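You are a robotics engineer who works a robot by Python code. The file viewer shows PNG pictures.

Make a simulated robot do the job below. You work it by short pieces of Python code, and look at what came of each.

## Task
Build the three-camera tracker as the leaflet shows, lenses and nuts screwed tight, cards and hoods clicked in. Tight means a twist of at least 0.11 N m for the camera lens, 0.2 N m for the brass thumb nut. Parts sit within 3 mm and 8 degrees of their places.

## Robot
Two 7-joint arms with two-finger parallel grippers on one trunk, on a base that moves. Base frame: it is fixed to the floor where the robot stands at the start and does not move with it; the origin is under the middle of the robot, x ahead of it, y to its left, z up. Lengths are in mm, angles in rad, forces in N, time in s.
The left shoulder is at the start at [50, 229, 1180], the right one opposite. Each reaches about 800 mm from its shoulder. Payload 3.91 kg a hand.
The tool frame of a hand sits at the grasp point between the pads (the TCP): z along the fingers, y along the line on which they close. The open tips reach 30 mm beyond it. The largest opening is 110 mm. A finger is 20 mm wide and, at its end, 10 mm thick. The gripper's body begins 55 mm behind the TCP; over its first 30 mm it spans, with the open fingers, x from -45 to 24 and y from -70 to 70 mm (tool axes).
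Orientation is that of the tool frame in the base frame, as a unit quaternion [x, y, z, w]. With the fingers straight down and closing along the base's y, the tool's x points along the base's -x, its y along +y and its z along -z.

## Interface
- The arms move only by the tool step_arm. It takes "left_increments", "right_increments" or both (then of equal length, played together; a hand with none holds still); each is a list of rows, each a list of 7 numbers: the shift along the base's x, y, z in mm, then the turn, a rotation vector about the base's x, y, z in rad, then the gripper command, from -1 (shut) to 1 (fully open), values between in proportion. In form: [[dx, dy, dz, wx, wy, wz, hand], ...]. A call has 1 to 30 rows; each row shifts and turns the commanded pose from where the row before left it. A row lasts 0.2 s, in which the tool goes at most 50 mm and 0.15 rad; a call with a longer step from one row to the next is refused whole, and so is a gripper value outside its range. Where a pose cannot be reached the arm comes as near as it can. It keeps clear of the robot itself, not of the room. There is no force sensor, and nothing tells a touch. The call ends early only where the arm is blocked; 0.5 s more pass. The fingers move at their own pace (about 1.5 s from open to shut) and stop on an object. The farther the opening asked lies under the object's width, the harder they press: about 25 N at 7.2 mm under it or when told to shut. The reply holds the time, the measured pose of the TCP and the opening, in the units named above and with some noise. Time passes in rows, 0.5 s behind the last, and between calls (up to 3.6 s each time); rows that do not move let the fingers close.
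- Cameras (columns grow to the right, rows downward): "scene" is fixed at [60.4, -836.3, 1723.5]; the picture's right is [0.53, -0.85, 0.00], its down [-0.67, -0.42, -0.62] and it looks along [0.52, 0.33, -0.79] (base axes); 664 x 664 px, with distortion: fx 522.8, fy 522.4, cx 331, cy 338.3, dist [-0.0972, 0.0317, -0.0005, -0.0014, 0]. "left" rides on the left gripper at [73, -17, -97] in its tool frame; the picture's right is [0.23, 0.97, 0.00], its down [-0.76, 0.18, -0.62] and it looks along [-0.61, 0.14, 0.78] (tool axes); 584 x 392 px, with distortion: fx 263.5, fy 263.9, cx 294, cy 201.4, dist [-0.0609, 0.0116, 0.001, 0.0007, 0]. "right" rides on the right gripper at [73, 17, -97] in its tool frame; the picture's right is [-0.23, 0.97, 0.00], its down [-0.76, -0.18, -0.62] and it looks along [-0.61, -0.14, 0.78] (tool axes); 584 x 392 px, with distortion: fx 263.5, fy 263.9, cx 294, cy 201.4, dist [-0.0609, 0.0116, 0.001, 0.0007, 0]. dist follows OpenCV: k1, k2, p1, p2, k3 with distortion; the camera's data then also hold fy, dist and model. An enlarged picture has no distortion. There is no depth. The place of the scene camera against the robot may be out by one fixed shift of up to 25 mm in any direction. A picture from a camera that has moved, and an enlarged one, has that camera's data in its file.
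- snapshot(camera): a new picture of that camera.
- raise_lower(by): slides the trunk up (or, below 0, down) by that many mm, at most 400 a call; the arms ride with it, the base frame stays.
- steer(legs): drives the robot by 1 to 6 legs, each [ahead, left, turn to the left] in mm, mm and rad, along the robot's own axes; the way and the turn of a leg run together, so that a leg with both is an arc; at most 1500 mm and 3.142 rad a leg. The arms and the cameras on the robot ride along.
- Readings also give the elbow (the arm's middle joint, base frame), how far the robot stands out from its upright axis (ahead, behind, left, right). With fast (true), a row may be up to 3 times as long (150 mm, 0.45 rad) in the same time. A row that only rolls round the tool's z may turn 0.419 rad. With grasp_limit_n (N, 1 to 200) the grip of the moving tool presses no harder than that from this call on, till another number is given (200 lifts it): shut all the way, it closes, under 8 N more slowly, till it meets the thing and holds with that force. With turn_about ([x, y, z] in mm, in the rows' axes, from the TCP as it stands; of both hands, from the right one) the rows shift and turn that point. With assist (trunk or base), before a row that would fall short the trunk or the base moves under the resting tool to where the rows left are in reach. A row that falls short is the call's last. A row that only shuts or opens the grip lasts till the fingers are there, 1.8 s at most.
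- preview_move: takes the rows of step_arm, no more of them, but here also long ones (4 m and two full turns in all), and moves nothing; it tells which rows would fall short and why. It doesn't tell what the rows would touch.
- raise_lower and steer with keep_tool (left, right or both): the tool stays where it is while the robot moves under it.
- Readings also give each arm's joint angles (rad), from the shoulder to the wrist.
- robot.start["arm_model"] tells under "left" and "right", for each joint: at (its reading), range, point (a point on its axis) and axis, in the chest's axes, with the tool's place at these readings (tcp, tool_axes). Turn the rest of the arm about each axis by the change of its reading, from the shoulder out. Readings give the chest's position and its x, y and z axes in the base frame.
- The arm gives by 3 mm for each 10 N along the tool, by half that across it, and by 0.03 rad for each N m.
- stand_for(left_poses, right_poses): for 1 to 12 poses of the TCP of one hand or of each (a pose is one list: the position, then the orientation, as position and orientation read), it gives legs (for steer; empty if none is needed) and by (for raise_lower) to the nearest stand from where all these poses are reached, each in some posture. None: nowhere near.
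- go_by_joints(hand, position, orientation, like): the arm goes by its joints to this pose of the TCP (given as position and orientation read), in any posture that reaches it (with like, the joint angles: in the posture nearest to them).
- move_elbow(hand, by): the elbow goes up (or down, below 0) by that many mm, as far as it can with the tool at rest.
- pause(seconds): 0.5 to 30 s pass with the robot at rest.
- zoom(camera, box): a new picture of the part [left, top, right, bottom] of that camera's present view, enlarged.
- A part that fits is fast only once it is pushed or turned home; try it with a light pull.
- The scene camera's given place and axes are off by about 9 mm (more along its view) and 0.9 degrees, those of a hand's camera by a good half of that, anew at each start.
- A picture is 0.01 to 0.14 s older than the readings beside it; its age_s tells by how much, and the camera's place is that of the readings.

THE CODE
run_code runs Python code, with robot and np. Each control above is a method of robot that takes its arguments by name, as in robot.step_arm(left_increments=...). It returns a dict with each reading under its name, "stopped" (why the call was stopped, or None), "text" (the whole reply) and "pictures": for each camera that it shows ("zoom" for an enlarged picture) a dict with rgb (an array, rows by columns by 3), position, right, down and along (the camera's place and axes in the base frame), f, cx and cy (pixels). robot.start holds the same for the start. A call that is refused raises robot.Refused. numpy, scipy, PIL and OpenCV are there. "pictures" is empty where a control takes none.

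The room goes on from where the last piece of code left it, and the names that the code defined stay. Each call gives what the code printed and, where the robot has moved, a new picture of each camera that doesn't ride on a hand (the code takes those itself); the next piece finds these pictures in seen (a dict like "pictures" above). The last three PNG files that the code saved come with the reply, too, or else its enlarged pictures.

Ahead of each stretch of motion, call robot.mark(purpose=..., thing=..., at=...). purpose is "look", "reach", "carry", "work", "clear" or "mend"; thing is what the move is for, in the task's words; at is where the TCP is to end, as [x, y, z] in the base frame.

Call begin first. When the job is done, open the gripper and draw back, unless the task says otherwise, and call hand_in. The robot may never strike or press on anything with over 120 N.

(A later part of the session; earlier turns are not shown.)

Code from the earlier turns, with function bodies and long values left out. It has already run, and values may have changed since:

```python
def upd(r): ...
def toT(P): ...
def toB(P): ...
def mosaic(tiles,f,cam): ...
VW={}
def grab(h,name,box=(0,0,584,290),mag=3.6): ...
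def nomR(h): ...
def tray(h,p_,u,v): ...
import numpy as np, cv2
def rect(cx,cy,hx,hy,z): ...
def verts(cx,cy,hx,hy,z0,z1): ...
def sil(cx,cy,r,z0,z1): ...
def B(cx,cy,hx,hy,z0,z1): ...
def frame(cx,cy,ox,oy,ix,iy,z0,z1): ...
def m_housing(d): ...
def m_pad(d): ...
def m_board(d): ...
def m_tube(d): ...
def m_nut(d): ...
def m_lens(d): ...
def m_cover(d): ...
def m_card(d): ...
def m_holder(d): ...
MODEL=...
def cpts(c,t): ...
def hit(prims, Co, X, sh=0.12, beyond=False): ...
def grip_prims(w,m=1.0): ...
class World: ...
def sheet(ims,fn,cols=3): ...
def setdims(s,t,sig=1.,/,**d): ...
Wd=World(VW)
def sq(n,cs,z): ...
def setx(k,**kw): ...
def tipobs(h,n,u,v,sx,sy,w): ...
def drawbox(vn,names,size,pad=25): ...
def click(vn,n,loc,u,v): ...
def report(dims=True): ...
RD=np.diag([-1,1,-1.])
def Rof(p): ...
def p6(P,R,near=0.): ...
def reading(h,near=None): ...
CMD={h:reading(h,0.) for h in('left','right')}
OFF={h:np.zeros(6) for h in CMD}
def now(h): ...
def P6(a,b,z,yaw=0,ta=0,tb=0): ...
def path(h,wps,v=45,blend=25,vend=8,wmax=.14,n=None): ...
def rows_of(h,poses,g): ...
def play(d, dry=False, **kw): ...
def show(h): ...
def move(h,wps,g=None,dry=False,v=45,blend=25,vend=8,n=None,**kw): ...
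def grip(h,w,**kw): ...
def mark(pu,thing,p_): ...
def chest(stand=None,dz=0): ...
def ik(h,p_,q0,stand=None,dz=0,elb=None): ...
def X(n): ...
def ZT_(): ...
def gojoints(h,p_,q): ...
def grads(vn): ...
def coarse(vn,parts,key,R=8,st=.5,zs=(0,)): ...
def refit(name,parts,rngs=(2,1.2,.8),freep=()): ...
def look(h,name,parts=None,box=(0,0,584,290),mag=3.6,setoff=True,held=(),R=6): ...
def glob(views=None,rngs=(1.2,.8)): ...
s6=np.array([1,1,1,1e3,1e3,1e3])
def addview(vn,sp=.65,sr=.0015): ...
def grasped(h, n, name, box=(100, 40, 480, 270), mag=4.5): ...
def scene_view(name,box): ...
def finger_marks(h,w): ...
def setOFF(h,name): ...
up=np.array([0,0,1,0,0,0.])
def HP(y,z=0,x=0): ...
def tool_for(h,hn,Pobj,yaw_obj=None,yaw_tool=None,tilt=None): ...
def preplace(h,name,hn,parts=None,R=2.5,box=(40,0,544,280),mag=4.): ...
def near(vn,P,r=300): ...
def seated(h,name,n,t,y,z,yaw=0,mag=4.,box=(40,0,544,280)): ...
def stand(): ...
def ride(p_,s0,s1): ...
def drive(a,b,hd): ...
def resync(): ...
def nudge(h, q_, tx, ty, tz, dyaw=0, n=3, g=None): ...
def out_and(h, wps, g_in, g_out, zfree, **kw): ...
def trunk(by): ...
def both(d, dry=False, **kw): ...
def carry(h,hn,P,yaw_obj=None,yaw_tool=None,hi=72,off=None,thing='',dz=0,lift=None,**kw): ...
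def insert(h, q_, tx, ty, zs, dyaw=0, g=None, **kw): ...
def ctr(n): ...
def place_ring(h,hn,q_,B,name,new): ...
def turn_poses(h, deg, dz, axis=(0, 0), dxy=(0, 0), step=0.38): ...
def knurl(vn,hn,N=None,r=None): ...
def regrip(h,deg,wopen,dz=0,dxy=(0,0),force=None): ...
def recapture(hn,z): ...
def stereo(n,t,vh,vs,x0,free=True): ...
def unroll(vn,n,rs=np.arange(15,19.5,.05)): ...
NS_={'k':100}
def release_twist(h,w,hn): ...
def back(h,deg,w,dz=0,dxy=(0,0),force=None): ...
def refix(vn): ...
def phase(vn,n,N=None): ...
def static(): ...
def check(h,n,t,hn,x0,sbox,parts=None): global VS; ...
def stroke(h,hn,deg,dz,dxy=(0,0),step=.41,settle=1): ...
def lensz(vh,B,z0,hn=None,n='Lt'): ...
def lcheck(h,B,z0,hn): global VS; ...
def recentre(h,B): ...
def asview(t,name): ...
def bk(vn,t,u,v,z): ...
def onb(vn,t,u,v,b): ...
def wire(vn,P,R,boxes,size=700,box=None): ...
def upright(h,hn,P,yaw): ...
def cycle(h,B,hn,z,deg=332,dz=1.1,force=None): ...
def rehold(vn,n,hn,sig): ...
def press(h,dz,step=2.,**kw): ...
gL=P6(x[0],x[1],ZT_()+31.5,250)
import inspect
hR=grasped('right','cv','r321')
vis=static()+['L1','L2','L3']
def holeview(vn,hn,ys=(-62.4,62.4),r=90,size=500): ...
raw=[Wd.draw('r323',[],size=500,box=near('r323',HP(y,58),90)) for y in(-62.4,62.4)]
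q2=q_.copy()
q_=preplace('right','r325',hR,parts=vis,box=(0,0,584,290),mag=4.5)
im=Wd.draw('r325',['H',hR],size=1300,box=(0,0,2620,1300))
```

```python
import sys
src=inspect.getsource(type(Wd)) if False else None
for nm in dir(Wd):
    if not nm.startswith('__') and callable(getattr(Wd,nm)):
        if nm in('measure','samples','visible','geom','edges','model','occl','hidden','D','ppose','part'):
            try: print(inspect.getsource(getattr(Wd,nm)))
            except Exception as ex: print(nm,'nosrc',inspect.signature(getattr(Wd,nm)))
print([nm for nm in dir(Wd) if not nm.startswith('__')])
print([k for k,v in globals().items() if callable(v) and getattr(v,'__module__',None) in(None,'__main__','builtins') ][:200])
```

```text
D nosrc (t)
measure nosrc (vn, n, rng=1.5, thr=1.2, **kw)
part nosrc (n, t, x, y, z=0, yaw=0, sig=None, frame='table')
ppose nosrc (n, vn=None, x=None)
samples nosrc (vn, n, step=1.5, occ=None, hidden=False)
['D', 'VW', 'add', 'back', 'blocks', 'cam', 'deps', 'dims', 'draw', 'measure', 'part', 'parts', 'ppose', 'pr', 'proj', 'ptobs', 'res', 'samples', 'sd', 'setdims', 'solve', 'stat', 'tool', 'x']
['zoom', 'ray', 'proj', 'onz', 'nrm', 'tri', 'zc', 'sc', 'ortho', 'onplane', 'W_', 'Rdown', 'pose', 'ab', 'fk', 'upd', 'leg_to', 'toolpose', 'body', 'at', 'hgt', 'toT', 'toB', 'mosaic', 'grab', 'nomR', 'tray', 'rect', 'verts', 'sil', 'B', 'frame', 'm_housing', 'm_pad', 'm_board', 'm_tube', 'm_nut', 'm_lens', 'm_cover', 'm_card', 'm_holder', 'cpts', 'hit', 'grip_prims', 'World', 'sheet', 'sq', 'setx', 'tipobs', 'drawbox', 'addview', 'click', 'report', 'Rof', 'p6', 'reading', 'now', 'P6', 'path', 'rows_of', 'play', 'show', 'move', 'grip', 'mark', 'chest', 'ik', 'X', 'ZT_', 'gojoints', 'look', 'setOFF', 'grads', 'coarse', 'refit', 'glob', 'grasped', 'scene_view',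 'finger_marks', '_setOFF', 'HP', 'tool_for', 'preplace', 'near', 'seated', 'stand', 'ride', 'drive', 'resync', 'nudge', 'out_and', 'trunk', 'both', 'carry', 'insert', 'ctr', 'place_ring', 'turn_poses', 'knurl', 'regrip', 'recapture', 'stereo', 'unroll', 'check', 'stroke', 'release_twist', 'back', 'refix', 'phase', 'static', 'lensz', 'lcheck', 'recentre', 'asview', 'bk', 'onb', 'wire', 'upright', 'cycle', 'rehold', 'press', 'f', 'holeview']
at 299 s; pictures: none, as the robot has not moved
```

```python
def desc(o,d=0):
    if isinstance(o,np.ndarray): return 'arr'+str(o.shape)+(str(o.round(1).tolist()) if o.size<8 else '')
    if isinstance(o,(list,tuple)): return '['+','.join(desc(x,d+1) for x in o[:14])+(',..%d'%len(o) if len(o)>14 else '')+']'
    if isinstance(o,dict): return '{'+','.join(k+':'+desc(v,d+1) for k,v in o.items())+'}'
    if isinstance(o,(float,np.floating)): return '%.1f'%o
    return str(o)
print(MODEL.keys())
for t in('cover','nut','hood'): print(t,desc(MODEL[t](Wd.D(t))),'\n')
S_=Wd.samples('r325','H');print(desc(S_))
print(VW['r325']['occ'])
```

```text
dict_keys(['housing', 'pad', 'board', 'ring', 'hood', 'nut', 'lens', 'cover', 'card', 'holder'])
cover [[[L,[-40.0,-199.9,3.8],[40.0,-199.9,3.8],out],[L,[40.0,-199.9,3.8],[40.0,199.9,3.8],out],[L,[40.0,199.9,3.8],[-40.0,199.9,3.8],out],[L,[-40.0,199.9,3.8],[-40.0,-199.9,3.8],out],[L,[-40.0,-199.9,0],[40.0,-199.9,0],out],[L,[40.0,-199.9,0],[40.0,199.9,0],out],[L,[40.0,199.9,0],[-40.0,199.9,0],out],[L,[-40.0,199.9,0],[-40.0,-199.9,0],out],[C,0,-125.0,13.5,21.5],[C,0,-125.0,13.5,24.5],[C,0,-125.0,0,21.5],[C,0,0.0,13.5,21.5],[C,0,0.0,13.5,24.5],[C,0,0.0,0,21.5],..19],[[T,0,-125.0,21.5,24.5,0,13.5],[T,0,0.0,21.5,24.5,0,13.5],[T,0,125.0,21.5,24.5,0,13.5],[B,-30.7,0,9.3,199.9,0,3.8],[B,30.7,0,9.3,199.9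,0,3.8]]] 

nut [[[C,0,0,12.4,12.5],[C,0,0,12.4,3.7],[C,0,0,0,12.5],[S,0,0,12.5,0,12.4,1],[S,0,0,12.5,0,12.4,-1]],[[T,0,0,3.7,12.5,0,12.4]]] 

hood [[[C,0,0,22.3,28.5,out],[C,0,0,22.3,25.0],[C,0,0,0,28.5],[C,0,0,0,25.0],[S,0,0,28.5,0,22.3,1],[S,0,0,28.5,0,22.3,-1]],[[T,0,0,25.0,28.5,0,22.3]]] 

{ts:[arr(53,),arr(130,),arr(53,),arr(130,),arr(48,),arr(130,),arr(48,),arr(130,),arr(53,),arr(130,),arr(53,),arr(130,),arr(24,),arr(24,),..76],X:arr(2202, 3),uv:arr(2202, 2),nr:arr(2202, 2),ok:arr(2202,),dep:arr(2202,),ci:arr(2202,)}
['H', 'h1', 'h2', 'h3', 'n1', 'n2', 'ho', 'P3', 'P2', 'P1', 'B2', 'B3', 'B1', 'R2', 'R3', 'R1', 'L1', 'L3', 'L2', 'C1', 'C2', 'cvh']
at 299 s; pictures: none, as the robot has not moved
```

```python
_mh=m_housing;_mc=m_cover
E0,P0=_mh(Wd.D('housing'));print([desc(e) for e in E0 if e[0]!='L']);print([desc(p) for p in P0])
def m_h2(d):
    E,Pm=_mh(d);E2=[]
    for e in E:
        if e[0]=='L' and max(e[1][2],e[2][2])<1 and all(abs(p[0])>39 for p in e[1:3]): E2.append(e)
        elif e[0]=='C' and e[3]>50: E2.append(e)
        elif e[0]=='S' and e[5]>50: e=list(e);e[4]=44.5;E2.append(tuple(e))
    return E2,Pm
def m_c2(d):
    E,Pm=_mc(d);Pm=list(Pm)
    for y0,y1 in((-199.9,-146.5),(-103.5,-21.5),(21.5,103.5),(146.5,199.9)): Pm.append(('B',0,(y0+y1)/2,21.5,(y1-y0)/2,0,d['t']))
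    E=[e for e in E if not(e[0]=='C' and e[3]<1)]
    return E,Pm
MODEL['housing']=m_h2;MODEL['cover']=m_c2
for k_ in [k_ for k_ in Wd.blocks if k_[1] in('H','cv','cvg','cvh')]: Wd.blocks.pop(k_)
for n in Wd.parts:
    if Wd.parts[n]['frame']=='H' and Wd.parts[n]['t']!='lens': Wd.parts[n]['on']=False
P,R_=Wd.ppose(hR,'r325');pc=p6(P,R_@RD);print(pc,Wd.x['pose:H'])
Wd.part('cv','cover',pc[0],pc[1],40.0,pc[3],sig=[.3,.3,.1,1e-3,1e-3,.003]);Wd.parts['cv']['on']=True
print(Wd.x['pose:cv'],Wd.ppose('cv')[0],static())
n2=X('n2');c=now('right')
for yw in(60,0,-60):
    gR=P6(n2[0],n2[1],ZT_()+31.4,yw);hv=gR+up*22
    move('right',[c+up*32,np.r_[hv[:2],c[2]+32,hv[3:]],hv,gR],dry=True)
for yw in(95,85,75):
    move('right',[c+up*32,P6(*HP(-62.4,90),yw)],dry=True)
print(np.degrees(gL[3]))
for yw in(265,255,245):
    move('left',[now('left')+up*60,P6(*HP(62.4,90),yw)],dry=True)
```

```text
['[S,0,-149.9,2.5,8,20,1]', '[S,0,-149.9,2.5,8,20,-1]', '[S,0,-99.8,2.5,8,20,1]', '[S,0,-99.8,2.5,8,20,-1]', '[S,0,-25.0,2.5,8,20,1]', '[S,0,-25.0,2.5,8,20,-1]', '[S,0,25.0,2.5,8,20,1]', '[S,0,25.0,2.5,8,20,-1]', '[S,0,99.8,2.5,8,20,1]', '[S,0,99.8,2.5,8,20,-1]', '[S,0,149.9,2.5,8,20,1]', '[S,0,149.9,2.5,8,20,-1]', '[S,0,-62.4,6.9,8,34,1]', '[S,0,-62.4,6.9,8,34,-1]', '[S,0,-62.4,2.9,39,52,1]', '[S,0,-62.4,2.9,39,52,-1]', '[C,0,-62.4,38.9,6.9]', '[C,0,-62.4,57.4,2.0]', '[S,0,62.4,6.9,8,34,1]', '[S,0,62.4,6.9,8,34,-1]', '[S,0,62.4,2.9,39,52,1]', '[S,0,62.4,2.9,39,52,-1]', '[C,0,62.4,38.9,6.9]', '[C,0,62.4,57.4,2.0]']
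['[B,-38.1,0,1.8,199.7,0,39.9]', '[B,38.1,0,1.8,199.7,0,39.9]', '[B,0,-197.7,39.9,2.0,0,39.9]', '[B,0,197.7,39.9,2.0,0,39.9]', '[B,-16.9,-124.8,1.5,18.4,0,7.6]', '[B,16.9,-124.8,1.5,18.4,0,7.6]', '[B,0,-141.7,18.4,1.5,0,7.6]', '[B,0,-108.0,18.4,1.5,0,7.6]', '[T,0,-149.9,0,2.5,0,24]', '[T,0,-99.8,0,2.5,0,24]', '[B,-16.9,0.0,1.5,18.4,0,7.6]', '[B,16.9,0.0,1.5,18.4,0,7.6]', '[B,0,-16.9,18.4,1.5,0,7.6]', '[B,0,16.9,18.4,1.5,0,7.6]', '[T,0,-25.0,0,2.5,0,24]', '[T,0,25.0,0,2.5,0,24]', '[B,-16.9,124.8,1.5,18.4,0,7.6]', '[B,16.9,124.8,1.5,18.4,0,7.6]', '[B,0,108.0,18.4,1.5,0,7.6]', '[B,0,141.7,18.4,1.5,0,7.6]', '[T,0,99.8,0,2.5,0,24]', '[T,0,149.9,0,2.5,0,24]', '[T,0,-62.4,0,6.9,0,38.9]', '[T,0,-62.4,0,2.9,0,57.0]', '[B,-25.2,-177.7,1.8,5.5,0,12.8]', '[B,25.2,-177.7,1.8,5.5,0,12.8]', '[B,0,-181.4,27.0,1.9,0,12.8]', '[B,0,-174.1,27.0,1.9,0,12.8]', '[T,0,62.4,0,6.9,0,38.9]', '[T,0,62.4,0,2.9,0,57.0]', '[B,-25.2,177.7,1.8,5.5,0,12.8]', '[B,25.2,177.7,1.8,5.5,0,12.8]', '[B,0,174.1,27.0,1.9,0,12.8]', '[B,0,181.4,27.0,1.9,0,12.8]']
[ 28.029   8.516 839.578  -0.001   0.001   0.001] [28.269  8.758  0.     0.     0.     0.002]
[28.029  8.516 40.     0.     0.    -0.001] [ 28.029   8.516 839.529] ['H', 'h1', 'h2', 'h3', 'n1', 'n2', 'cv', 'ho']
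preview 13 rows: right hand would fall short: row 7, 8 (row 7: joint 4 at its end (1 is at the shoulder); short by 32.0 mm and 0.122 rad; another posture of the arm reaches the last pose; with assist the robot looks for a place from which the rows are in reach)
preview 11 rows: right hand would fall short: row 6, 7 (row 6: joint 4 at its end (1 is at the shoulder); short by 45.0 mm and 0.0 rad; another posture of the arm reaches the last pose; with assist the robot looks for a place from which the rows are in reach)
preview 13 rows: right hand would fall short: row 7, 8, 9 (row 7: joint 4 at its end (1 is at the shoulder); short by 34.0 mm and 0.122 rad; another posture of the arm reaches the last pose; with assist the robot looks for a place from which the rows are in reach)
preview 15 rows: right hand would fall short: row 14 (row 14: joint 7 at its end (1 is at the shoulder); short by 2.0 mm and 0.052 rad; another posture of the arm reaches the last pose; with assist the robot looks for a place from which the rows are in reach)
preview 14 rows: every row is in reach
preview 13 rows: every row is in reach
250.00000000000003
preview 9 rows: left hand would fall short: row 9 (row 9: the arm would meet the other arm; short by 8.0 mm and 0.017 rad; the last pose is in reach with the trunk moved by -150.0 mm; with assist the robot looks for a place from which the rows are in reach)
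preview 9 rows: left hand would fall short: row 9 (row 9: the arm would meet the other arm; short by 7.0 mm and 0.0 rad; the last pose is in reach with the trunk moved by -200.0 mm; with assist the robot looks for a place from which the rows are in reach)
preview 9 rows: left hand would fall short: row 9 (row 9: the arm would meet the other arm; short by 7.0 mm and 0.0 rad; the last pose is in reach with the trunk moved by -200.0 mm; with assist the robot looks for a place from which the rows are in reach)
at 299 s; pictures: scene
```

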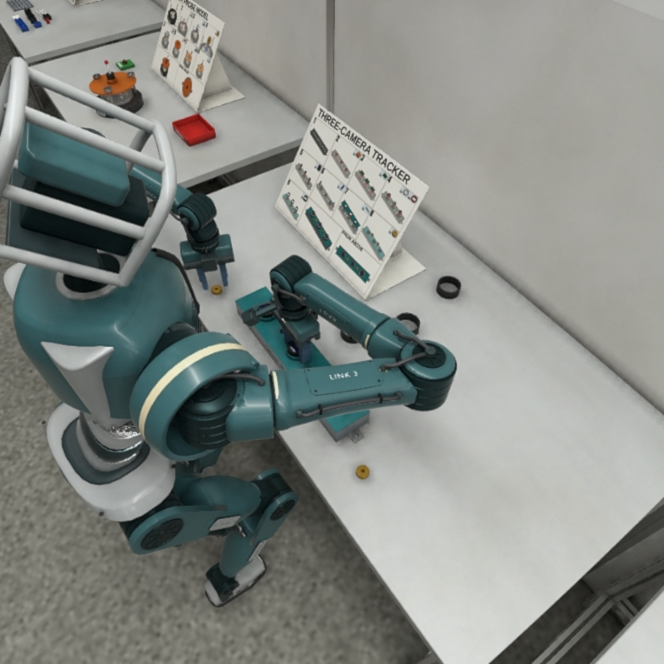

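```python
Z=ZT_()
for yw in(70,50):
    gR=P6(n2[0],n2[1],Z+31.4,yw);hv=gR+up*20
    wR=[c+up*28,P6(48,-180,Z+102,yw*.7),P6(18,-268,Z+70,yw),hv]
    move('right',wR+[gR],dry=True,blend=40)
```

```text
preview 13 rows: right hand would fall short: row 9, 10, 11 (row 9: joint 7 at its end (1 is at the shoulder); short by 21.0 mm and 0.087 rad; another posture of the arm reaches the last pose; with assist the robot looks for a place from which the rows are in reach)
preview 11 rows: right hand would fall short: row 8 (row 8: joint 7 at its end (1 is at the shoulder); short by 7.0 mm and 0.017 rad; another posture of the arm reaches the last pose; with assist the robot looks for a place from which the rows are in reach)
at 299 s; pictures: scene
```

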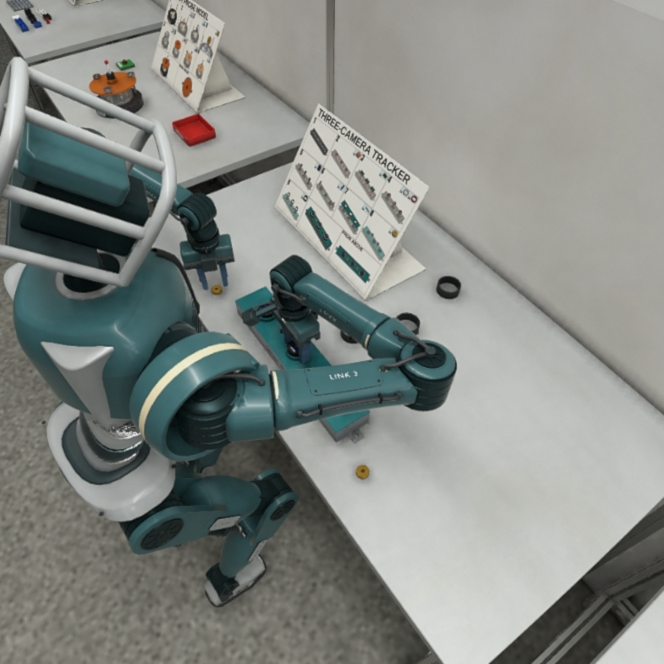

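```python
for yw in(30,):
    gR=P6(n2[0],n2[1],Z+31.4,yw);hv=gR+up*20
    wR=[c+up*28,P6(48,-180,Z+102,yw*.7),P6(18,-268,Z+70,yw),hv]
    move('right',wR+[gR],dry=True,blend=40)
print(now('left'),gL,CMD['left'],OFF['left'])
```

```text
preview 11 rows: every row is in reach
[-21.317 296.008 852.975   4.356   0.      0.   ] [-21.129 295.405 831.029   4.363   0.      0.   ] [-17.629 295.605 853.729   4.356   0.      0.   ] [-3.688  0.403 -0.754 -0.     0.     0.   ]
at 299 s; pictures: scene
```

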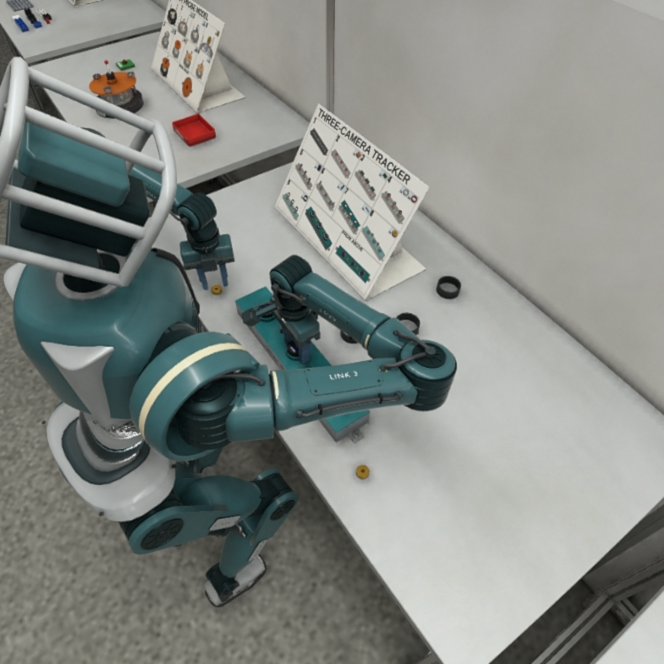

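```python
mark('clear','cover',now('right')+up*28)
OFF['right']=np.r_[3.3,-2,-3,.008,0,0]
grip('right',56)
c=CMD['right']+OFF['right'];wR[0]=c+up*30
mark('reach','brass thumb nut',gR)
out_and('right',wR,56,36,Z+97,blend=30,vend=6)
look('right','r326',parts=static());look('left','l327',parts=static())
sheet([Wd.draw('r326',['n2','cv','H'],size=800,box=(400,0,1700,1044)),Wd.draw('l327',['n1','cv','H'],size=800,box=(400,0,1700,1044))],'a.png',2)
```

```text
right t 299.6 now [ 28.2   8.6 875.1] -0.4 read-cmd [ 2.3 -1.5 -3.8  4.4  2.   0.4] w 56.0 q [ 1.46  0.56 -1.65  2.2  -1.73  1.52 -1.34] elb [  73. -289. 1086.] chest z 1116.9
right t 302.2 now [  -6.9 -271.8  850.9] 30.0 read-cmd [ 3.2 -1.2 -4.5  8.2 -0.9  1.8] w 35.7 q [ 1.33  1.71 -1.71  2.46 -1.85  1.31 -2.75] elb [-198. -490. 1125.] chest z 1121.1
r326 true-cmd [ 3.82 -2.29 -3.56  8.88 -1.78  1.45] view corr [0.09 0.95 0.2  0.62 0.36 0.86] true-read [ 0.58 -1.08  0.97  0.73 -0.88 -0.33]
{'r326/H': (42, 0.01), 'r326/n2': (109, 0.21)}
l327 true-cmd [-3.43  0.45 -0.49 -2.41 -4.07 -4.92] view corr [-0.46  1.49  0.15  0.81  2.41 -0.56] true-read [ 0.07 -0.35 -0.26 -0.6  -0.02  2.27]
{'l327/H': (12, 0.02), 'l327/n1': (109, 0.3), 'l327/ho': (128, 0.02)}
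at 302 s; pictures: scene, a.png
```

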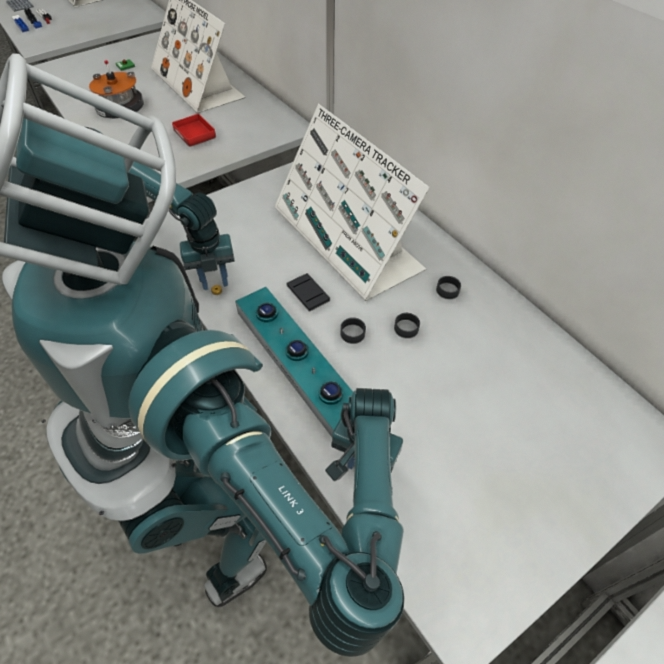

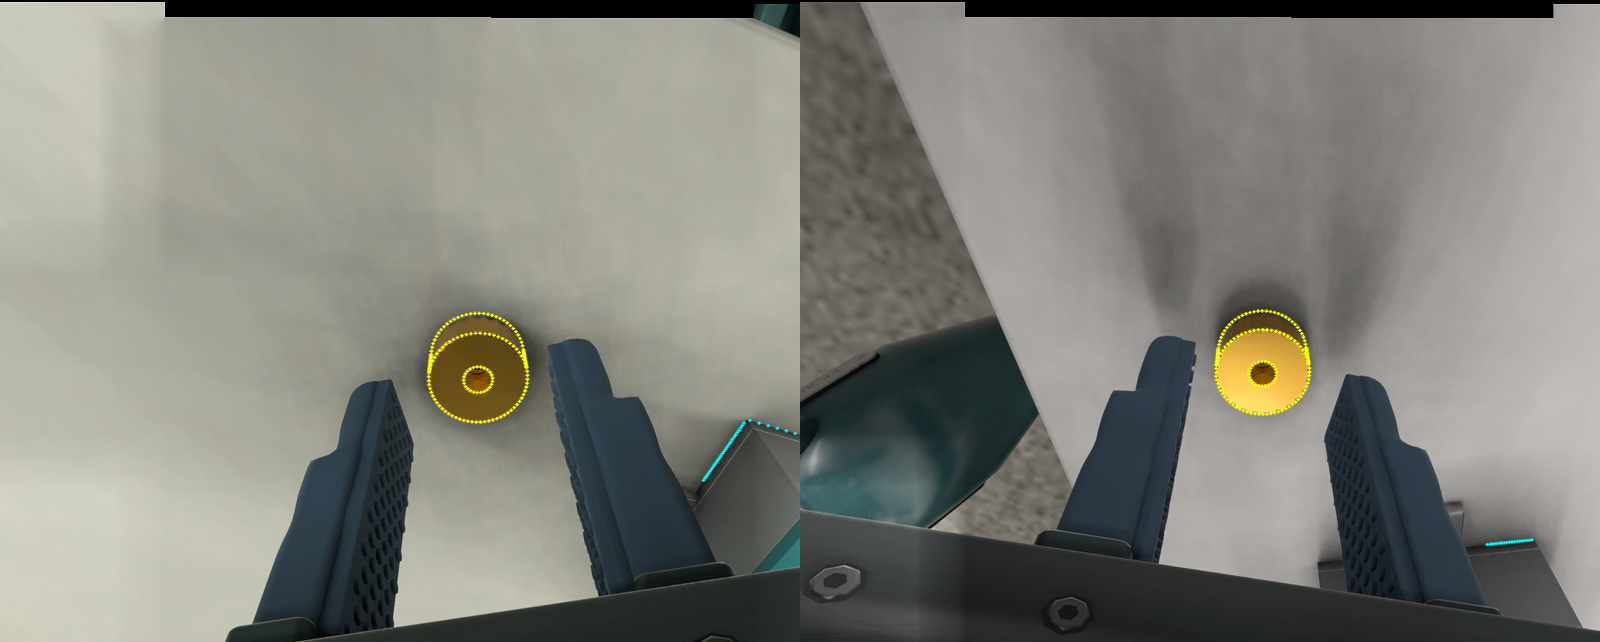

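```python
OFF['right'][2]=-3.9
gR[2]=Z+31.7;gL[2]=Z+31.7
mark('reach','brass thumb nut',gL)
both({'right':([gR],36,dict(v=8,vend=3)),'left':([gL],36,dict(v=8,vend=3))})
play({'right':([CMD['right'].copy()],0),'left':([CMD['left'].copy()],0)},grasp_limit_n=7)
hR=grasped('right','n2','r328');hL=grasped('left','n1','l329')
sheet([Wd.draw('r328',['n2g'],size=600,pad=80),Wd.draw('l329',['n1g'],size=600,pad=80)],'a.png',2)
print(phase('r328','n2g'),phase('l329','n1g'))
```

```text
preview 5 rows: every row is in reach
right t 303.5 now [  -6.9 -271.8  831.2] 30.0 read-cmd [ 3.4 -1.7 -3.1  9.  -0.9  1.8] w 35.7 q [ 1.29  1.69 -1.75  2.44 -1.91  1.25 -2.73] elb [-192. -488. 1121.] chest z 1121.1
left t 303.5 now [-21.1 295.4 831.2] 250.0 read-cmd [-4.   0.2 -1.5 -2.3 -2.6 -5.7] w 35.7 q [ 1.41  1.07 -1.8   2.34 -1.9   1.35  2.4 ] elb [-151.  556. 1089.] chest z 1121.1
right t 304.9 now [  -6.9 -271.8  831.2] 30.0 read-cmd [ 3.3 -1.8 -3.   9.  -0.9  1.8] w 25.0 q [ 1.29  1.69 -1.75  2.44 -1.91  1.25 -2.73] elb [-192. -488. 1121.] chest z 1121.1
left t 304.9 now [-21.1 295.4 831.2] 250.0 read-cmd [-4.1  0.1 -1.4  4.  -5.5 -5.9] w 25.4 q [ 1.41  1.07 -1.8   2.34 -1.9   1.35  2.4 ] elb [-151.  556. 1089.] chest z 1121.1
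r328 true-cmd [ 2.96 -1.84 -3.6   8.65 -1.31  2.68] view corr [ 0.31  0.56  1.42  0.58 -0.86  0.61] true-read [-0.37 -0.05 -0.57 -0.38 -0.41  0.89]
{'r328/H': (30, 0.01), 'r328/n2g': (71, 0.15)}
held n2h [  0.352   0.032 -31.999  -0.199  -2.975   0.   ] moved by [-0.657  0.613  0.     0.     0.     0.   ]
l329 true-cmd [-4.22 -0.82 -1.64  3.59 -3.65 -4.99] view corr [-0.94 -0.32 -0.36 -1.17  0.91 -1.17] true-read [-0.11 -0.87 -0.23 -0.43  1.81  0.86]
{'l329/ho': (86, 0.01), 'l329/n1g': (79, 0.19)}
held n1h [ -1.681  -0.087 -30.543  -5.928   1.757  -0.   ] moved by [-0.159  0.235  0.     0.     0.     0.   ]
[(24, -4.0, 25), (24, -4.1, 29)] [(24, 4.6, 18), (24, 6.0, 26)]
at 305 s; pictures: scene, a.png
```

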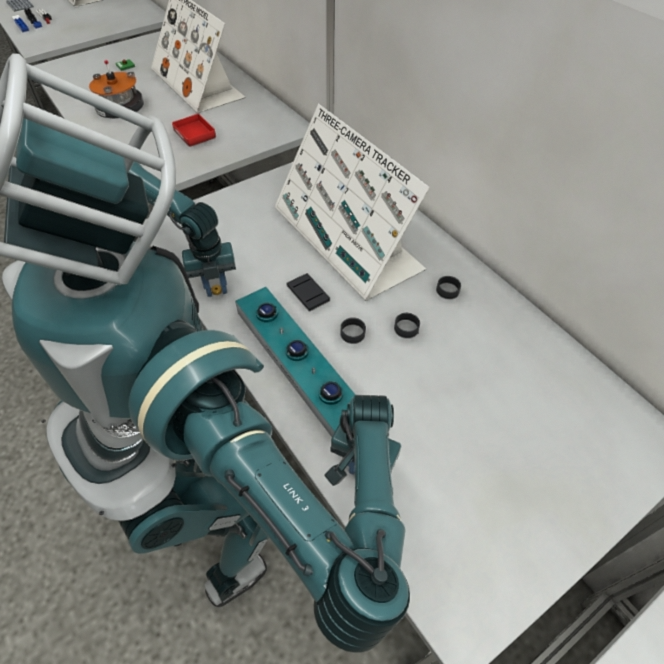

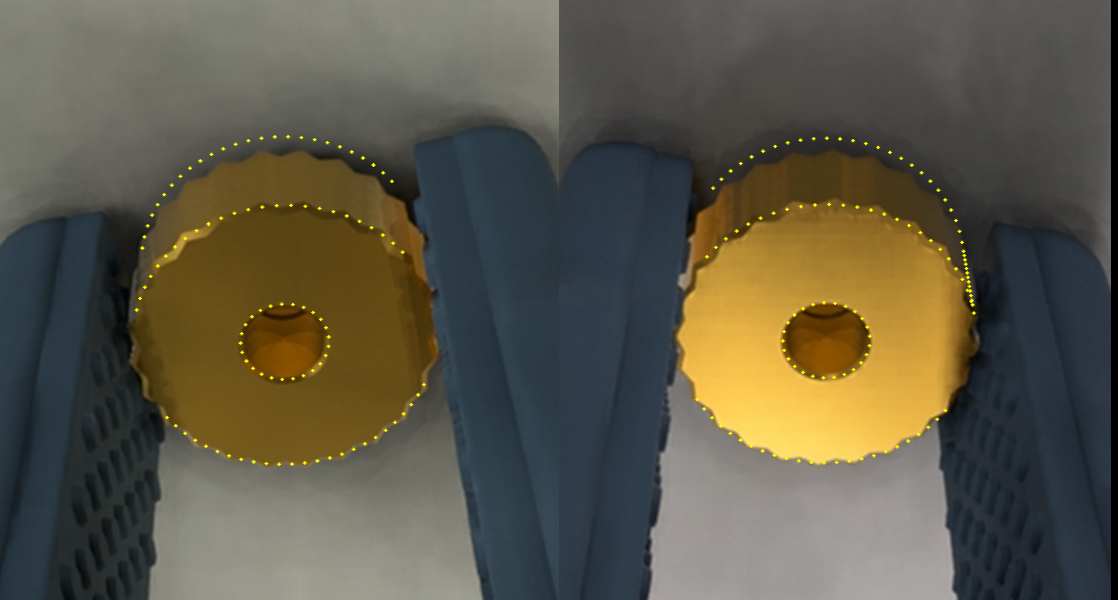

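```python
scene_view('s330',(196,268,240,312));VW['s330']['grips']=[(*Wd.tool('l329'),25.4)]
ims=[Wd.draw('s330',['n1g'],size=500,box=near('s330',X('n1')[:3]+[0,0,6],130))]
ims.append(Wd.draw('r314',['n2'],size=500,box=near('r314',X('n2')[:3]+[0,0,6],130)))
vs=[k for k in VW if ((k,'n1') in Wd.blocks or (k,'n2') in Wd.blocks)];print(vs)
for k in vs[:7]:
    n='n1' if (k,'n1') in Wd.blocks else 'n2'
    try: ims.append(Wd.draw(k,[n],size=500,pad=30))
    except Exception as ex: print(k,ex)
sheet(ims,'a.png',3)
```

```text
['s0', 'r2', 'r3', 'l3', 'r5', 'l4', 'l19', 'l20', 'r209', 'r210', 'l304', 'l312', 'r314', 'r326', 'l327']
at 305 s; pictures: a.png
```

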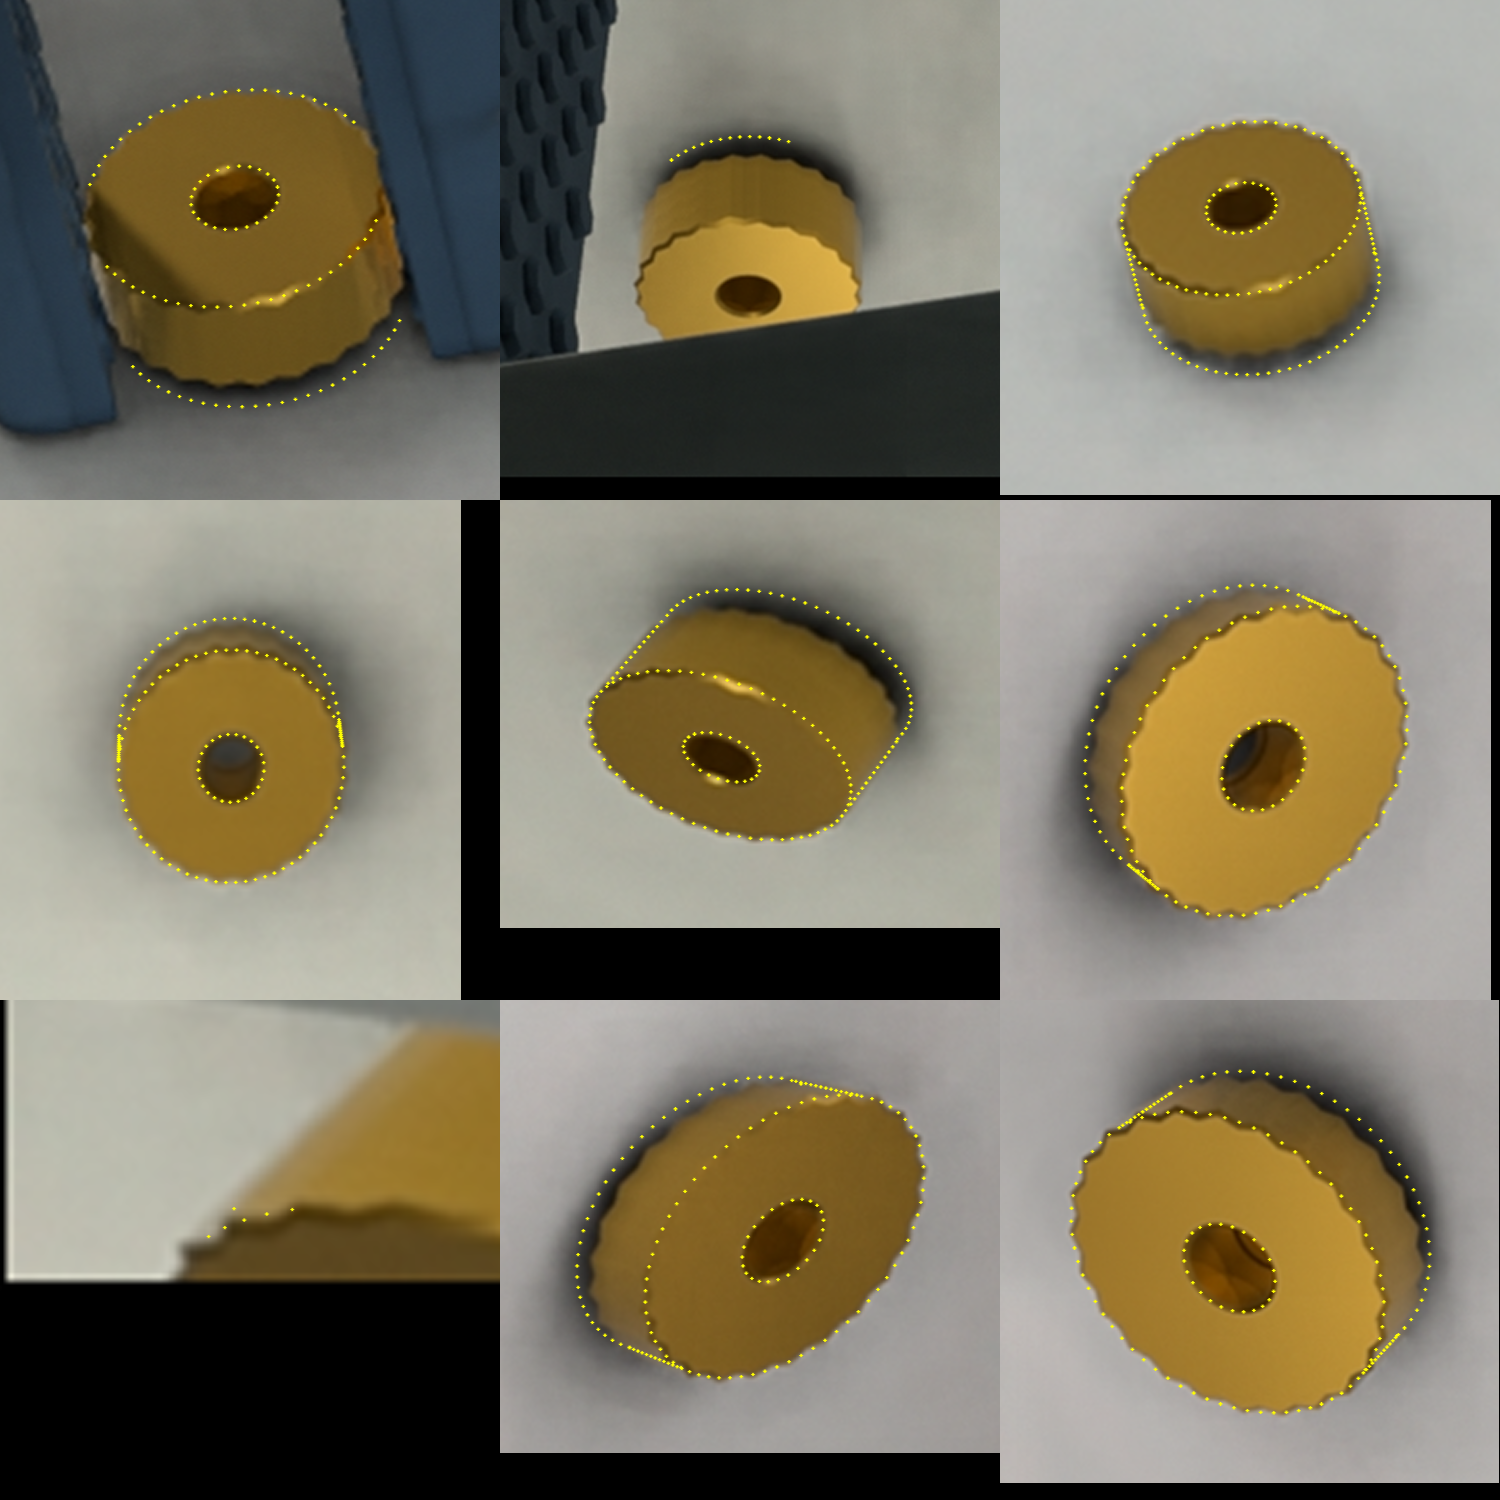

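```python
def m_n2(d):
    return [('C',0,0,d['h'],d['ro']),('C',0,0,d['h'],d['ri']),('C',0,0,2.5,d['ro']),('S',0,0,d['ro'],2.5,d['h'],1),('S',0,0,d['ro'],2.5,d['h'],-1)],[('T',0,0,d['ri'],d['ro'],2.5,d['h'])]
MODEL['nut']=m_n2
for k_ in [k_ for k_ in Wd.blocks if Wd.parts.get(k_[1],{}).get('t')=='nut']: Wd.blocks.pop(k_)
Wd.parts['n1']['on']=False;Wd.parts['n2']['on']=False
c=now('left');ys=62.42
for yw in(262,256):
    pp=tool_for('left',hL,HP(ys,59.5),yaw_tool=np.radians(yw),tilt=[0,0])
    ps=path('left',[c+up*62,pp+up*12,pp],blend=18);p_=ps[-1]
    ps=ps[::2]+[p_+[0,0,0,-np.radians(a),0,0] for a in(60,120,180,240,300,320,330,340,345,350)]
    play({'left':(ps,None)},True);print(len(ps))
```

```text
preview 15 rows: left hand would fall short: row 15 (row 15: joint 7 at its end (1 is at the shoulder); short by 0.0 mm and 0.07 rad; another posture of the arm reaches the last pose; with assist the robot looks for a place from which the rows are in reach)
15
preview 15 rows: left hand would fall short: row 14, 15 (row 14: joint 7 at its end (1 is at the shoulder); short by 0.0 mm and 0.087 rad; another posture of the arm reaches the last pose; with assist the robot looks for a place from which the rows are in reach)
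15
at 305 s; pictures: scene
```

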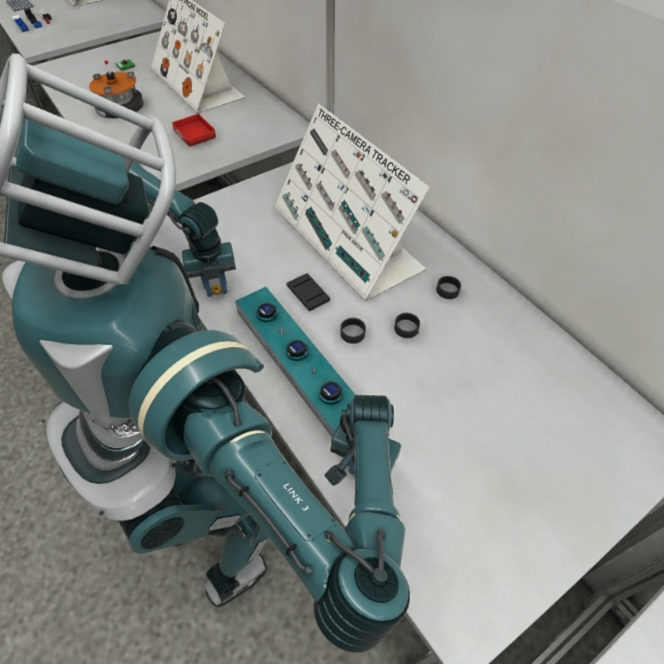

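```python
carry('left',hL,HP(ys,60),yaw_tool=np.radians(255),hi=73,lift=68,off=[-3.5,-.3,-1.],thing='brass thumb nut',dz=4)
vis=static()
q_=preplace('left','l331',hL,parts=vis,box=(0,0,584,290),mag=4.)
sheet([Wd.draw('l331',['H','cv',hL],size=1000,box=near('l331',HP(ys,60),500))],'a.png',1)
```

```text
left t 307.5 now [ 27.8  69.5 890.1] 255.0 read-cmd [-3.   0.8 -1.5  5.1 -4.3  1.1] w 25.4 q [ 1.51  0.24 -1.64  1.97 -1.66  1.51  2.91] elb [  15.  368. 1097.] chest z 1118.9
l331 true-cmd [-2.52 -1.1  -0.76  6.44 -3.59  1.03] view corr [-0.57 -0.54  0.31  1.86  2.74 -0.37] true-read [ 0.49 -1.9   0.71  1.34  0.75 -0.05]
{'l331/h1': (198, 0.17), 'l331/h2': (177, 0.19), 'l331/cv': (177, 0.11), 'l331/ho': (75, 0.04)}
held change [ 0.02 -0.01 -0.02 -0.52  1.39  0.  ] {'l331/n1h': (78, 0.15)} | in housing frame [ 0.92 61.49 60.22] yaw -104.73 tilt [1.1 6.5]
at 308 s; pictures: scene, a.png
```

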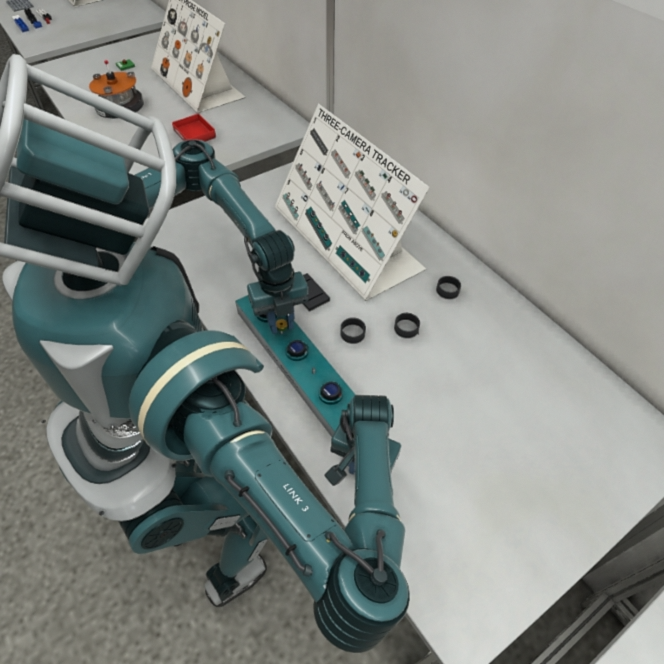

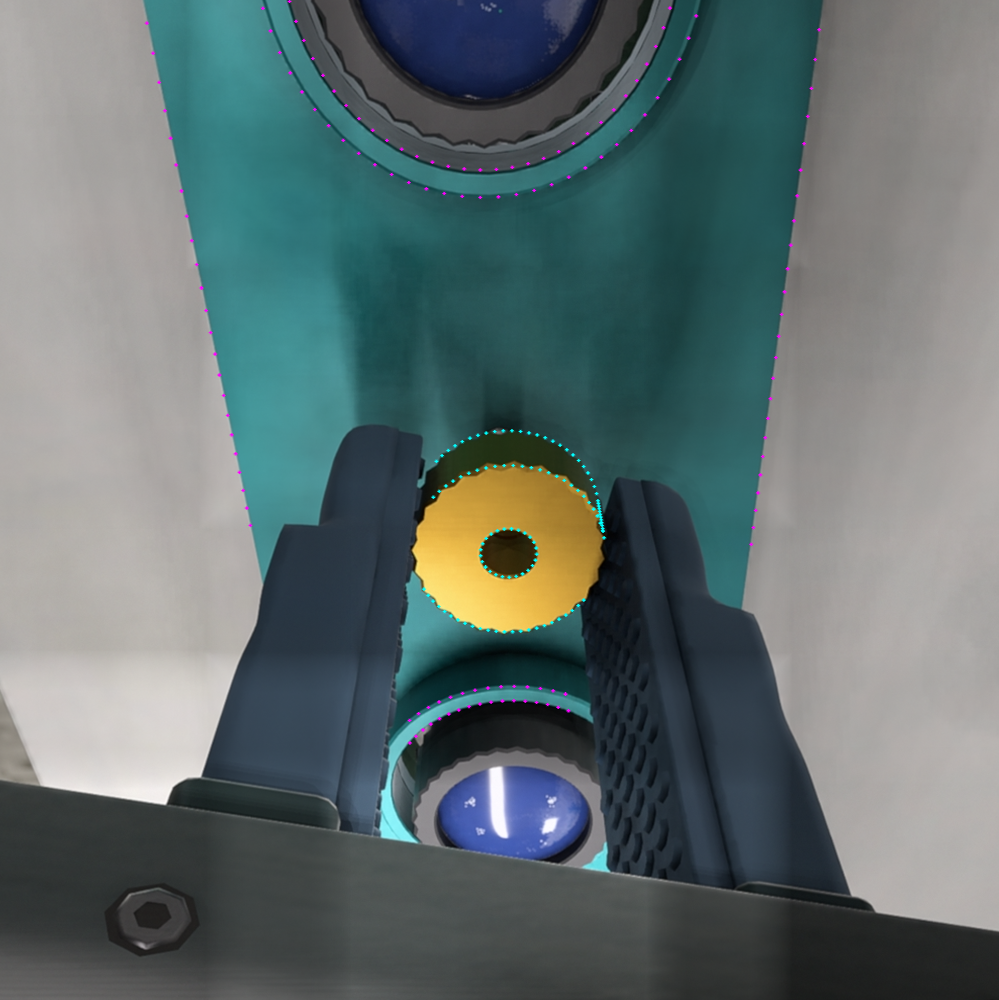

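```python
scene_view('s332',(228,280,372,424));v=VW['s332'];v['grips']=[(*Wd.tool('l331'),25.4)]
Wd.add('pose:cv',Wd.x['pose:cv'].copy(),[.5,.5,.1,1e-3,1e-3,.005])
for rng in(1.2,.8,.5):
    Wd.measure('s332','cv',rng);Wd.solve(free=['pose:cv'],keys=[('s332','cv')],it=2,cs=rng)
print('cover',Wd.x['pose:cv']*s6,Wd.stat([('s332','cv')]))
for n in('H','L1','L2','L3'): Wd.measure('s332',n,.8)
print(Wd.stat([('s332',n) for n in('H','L1','L2','L3')]),[Wd.x['pose:'+n][:3].round(2) for n in('L1','L2','L3')])
refit('l331',['cv','L1','L2','ho'],(1.2,.8,.5));setOFF('left','l331');print(Wd.stat([('l331',n) for n in('cv','L1','L2','ho')]))
P,R_=Wd.ppose(hL,'l331');PH,RH=Wd.ppose('H');print('hand view only',RH.T@(P-PH))
scene_view('s333',(262,305,302,345))
e=stereo('Nt','nut','l331','s333',[0,ys,60])
sheet([Wd.draw('s333',['H','Nt','cv'],size=800,box=near('s333',HP(ys,58),260)),Wd.draw('l331',['L1','L2','cv','Nt'],size=800,box=near('l331',HP(ys,60),500))],'a.png',2)
```

```text
cover [27.873  8.583 39.995 -0.122  0.074 -2.298] {'s332/cv': (385, 0.11)}
{'s332/H': (159, 0.08), 's332/L2': (127, 0.17), 's332/L3': (130, 0.17)} [array([  0.15, 124.9 ,  28.1 ]), array([ 0.  ,  0.1 , 28.15]), array([   0.2, -124.7,   28.2])]
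l331 true-cmd [-2.58 -0.86 -1.04  5.41 -5.66 -0.59] view corr [-0.62 -0.3   0.03 -0.21  1.11 -1.4 ] true-read [ 0.44 -1.66  0.43  0.31 -1.31 -1.67]
{'l331/cv': (176, 0.15), 'l331/L1': (87, 0.18), 'l331/L2': (15, 0.05), 'l331/ho': (75, 0.01)}
hand view only [ 0.914 61.669 59.934]
Nt l331 s333 [ 0.9  61.87 60.27 -0.78  1.32  0.  ] 86 {'l331/Nt': (78, 0.16), 's333/Nt': (65, 0.16)}
at 308 s; pictures: a.png
```

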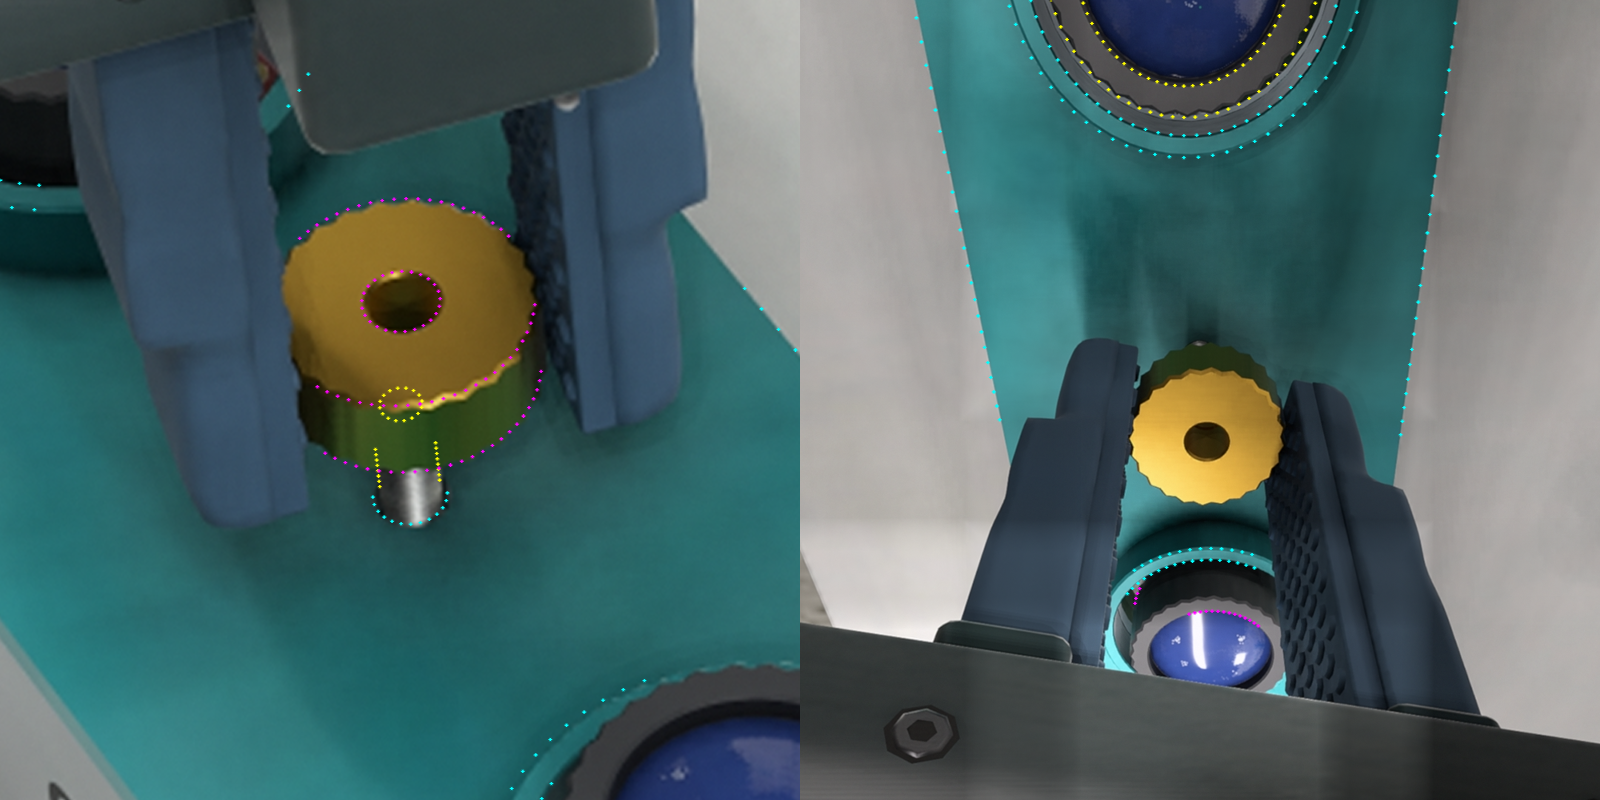

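```python
def nutlook(h,hn,y,z,mag=4.5):
    # hand picture + scene picture: the nut's place on the stud, and in the fingers
    NS_['k']+=1;vh=h[0]+str(NS_['k']);vs='s'+str(NS_['k'])
    look(h,vh,['cv','H','ho','L1','L2','L3'],(20,0,564,285),mag,held=[hn],R=2)
    c_=Wd.proj('s0',HP(y,55)[None])[0] if False else None
    scene_view(vs,(262,308,302,348) if y>0 else (294,348,334,388))
    e=stereo('Nt','nut',vh,vs,[0,y,z])
    P,R=Wd.tool(vh);Pp,_=Wd.ppose('Nt');Wd.x['pose:'+hn][:]=0;Wd.x['pose:'+hn][:3]=(R@RD).T@(Pp-P)
    print('in grip',Wd.x['pose:'+hn][:3].round(2),'phase',phase(vh,hn,24))
    return vh,vs,e
def nutpic(vh,vs,y,z,hn): return [Wd.draw(vs,['Nt'],size=600,box=near(vs,HP(y,z+6),260)),Wd.draw(vh,[hn],size=600,box=near(vh,HP(y,z+6),260))]
q_=np.array([.9,61.8,60.15,0,0,0]);q_[:2]=[0,ys]+(q_[:2]-[0,ys])*.85
mark('work','brass thumb nut',now('left')-up*16)
insert('left',q_,0,ys,[59,57.3,55.5,53.5,52])
vh,vs,e=nutlook('left',hL,ys,53)
sheet(nutpic(vh,vs,ys,e[2],hL),'a.png',2)
```

```text
left t 308.8 now [ 28.   69.5 881.9] 255.3 read-cmd [-1.6  0.5  0.1  5.1 -4.3  1.1] w 25.4 q [ 1.49  0.24 -1.66  1.97 -1.68  1.5   2.91] elb [  17.  371. 1096.] chest z 1118.9
l401 true-cmd [-2.92  0.14  0.2   5.21 -5.63  0.74] view corr [-0.78  0.69  0.64 -0.63  1.55 -1.65] true-read [-1.35 -0.33  0.12  0.12 -1.29 -0.34]
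{'l401/cv': (176, 0.08), 'l401/ho': (67, 0.02), 'l401/L1': (92, 0.19)}
Nt l401 s401 [-0.09 63.03 53.06  0.3   0.68  0.  ] 84 {'l401/Nt': (77, 0.17), 's401/Nt': (66, 0.18)}
in grip [ -1.54   0.08 -30.53] phase [(24, -5.8, 28), (24, -4.8, 26)]
at 309 s; pictures: scene, a.png
```

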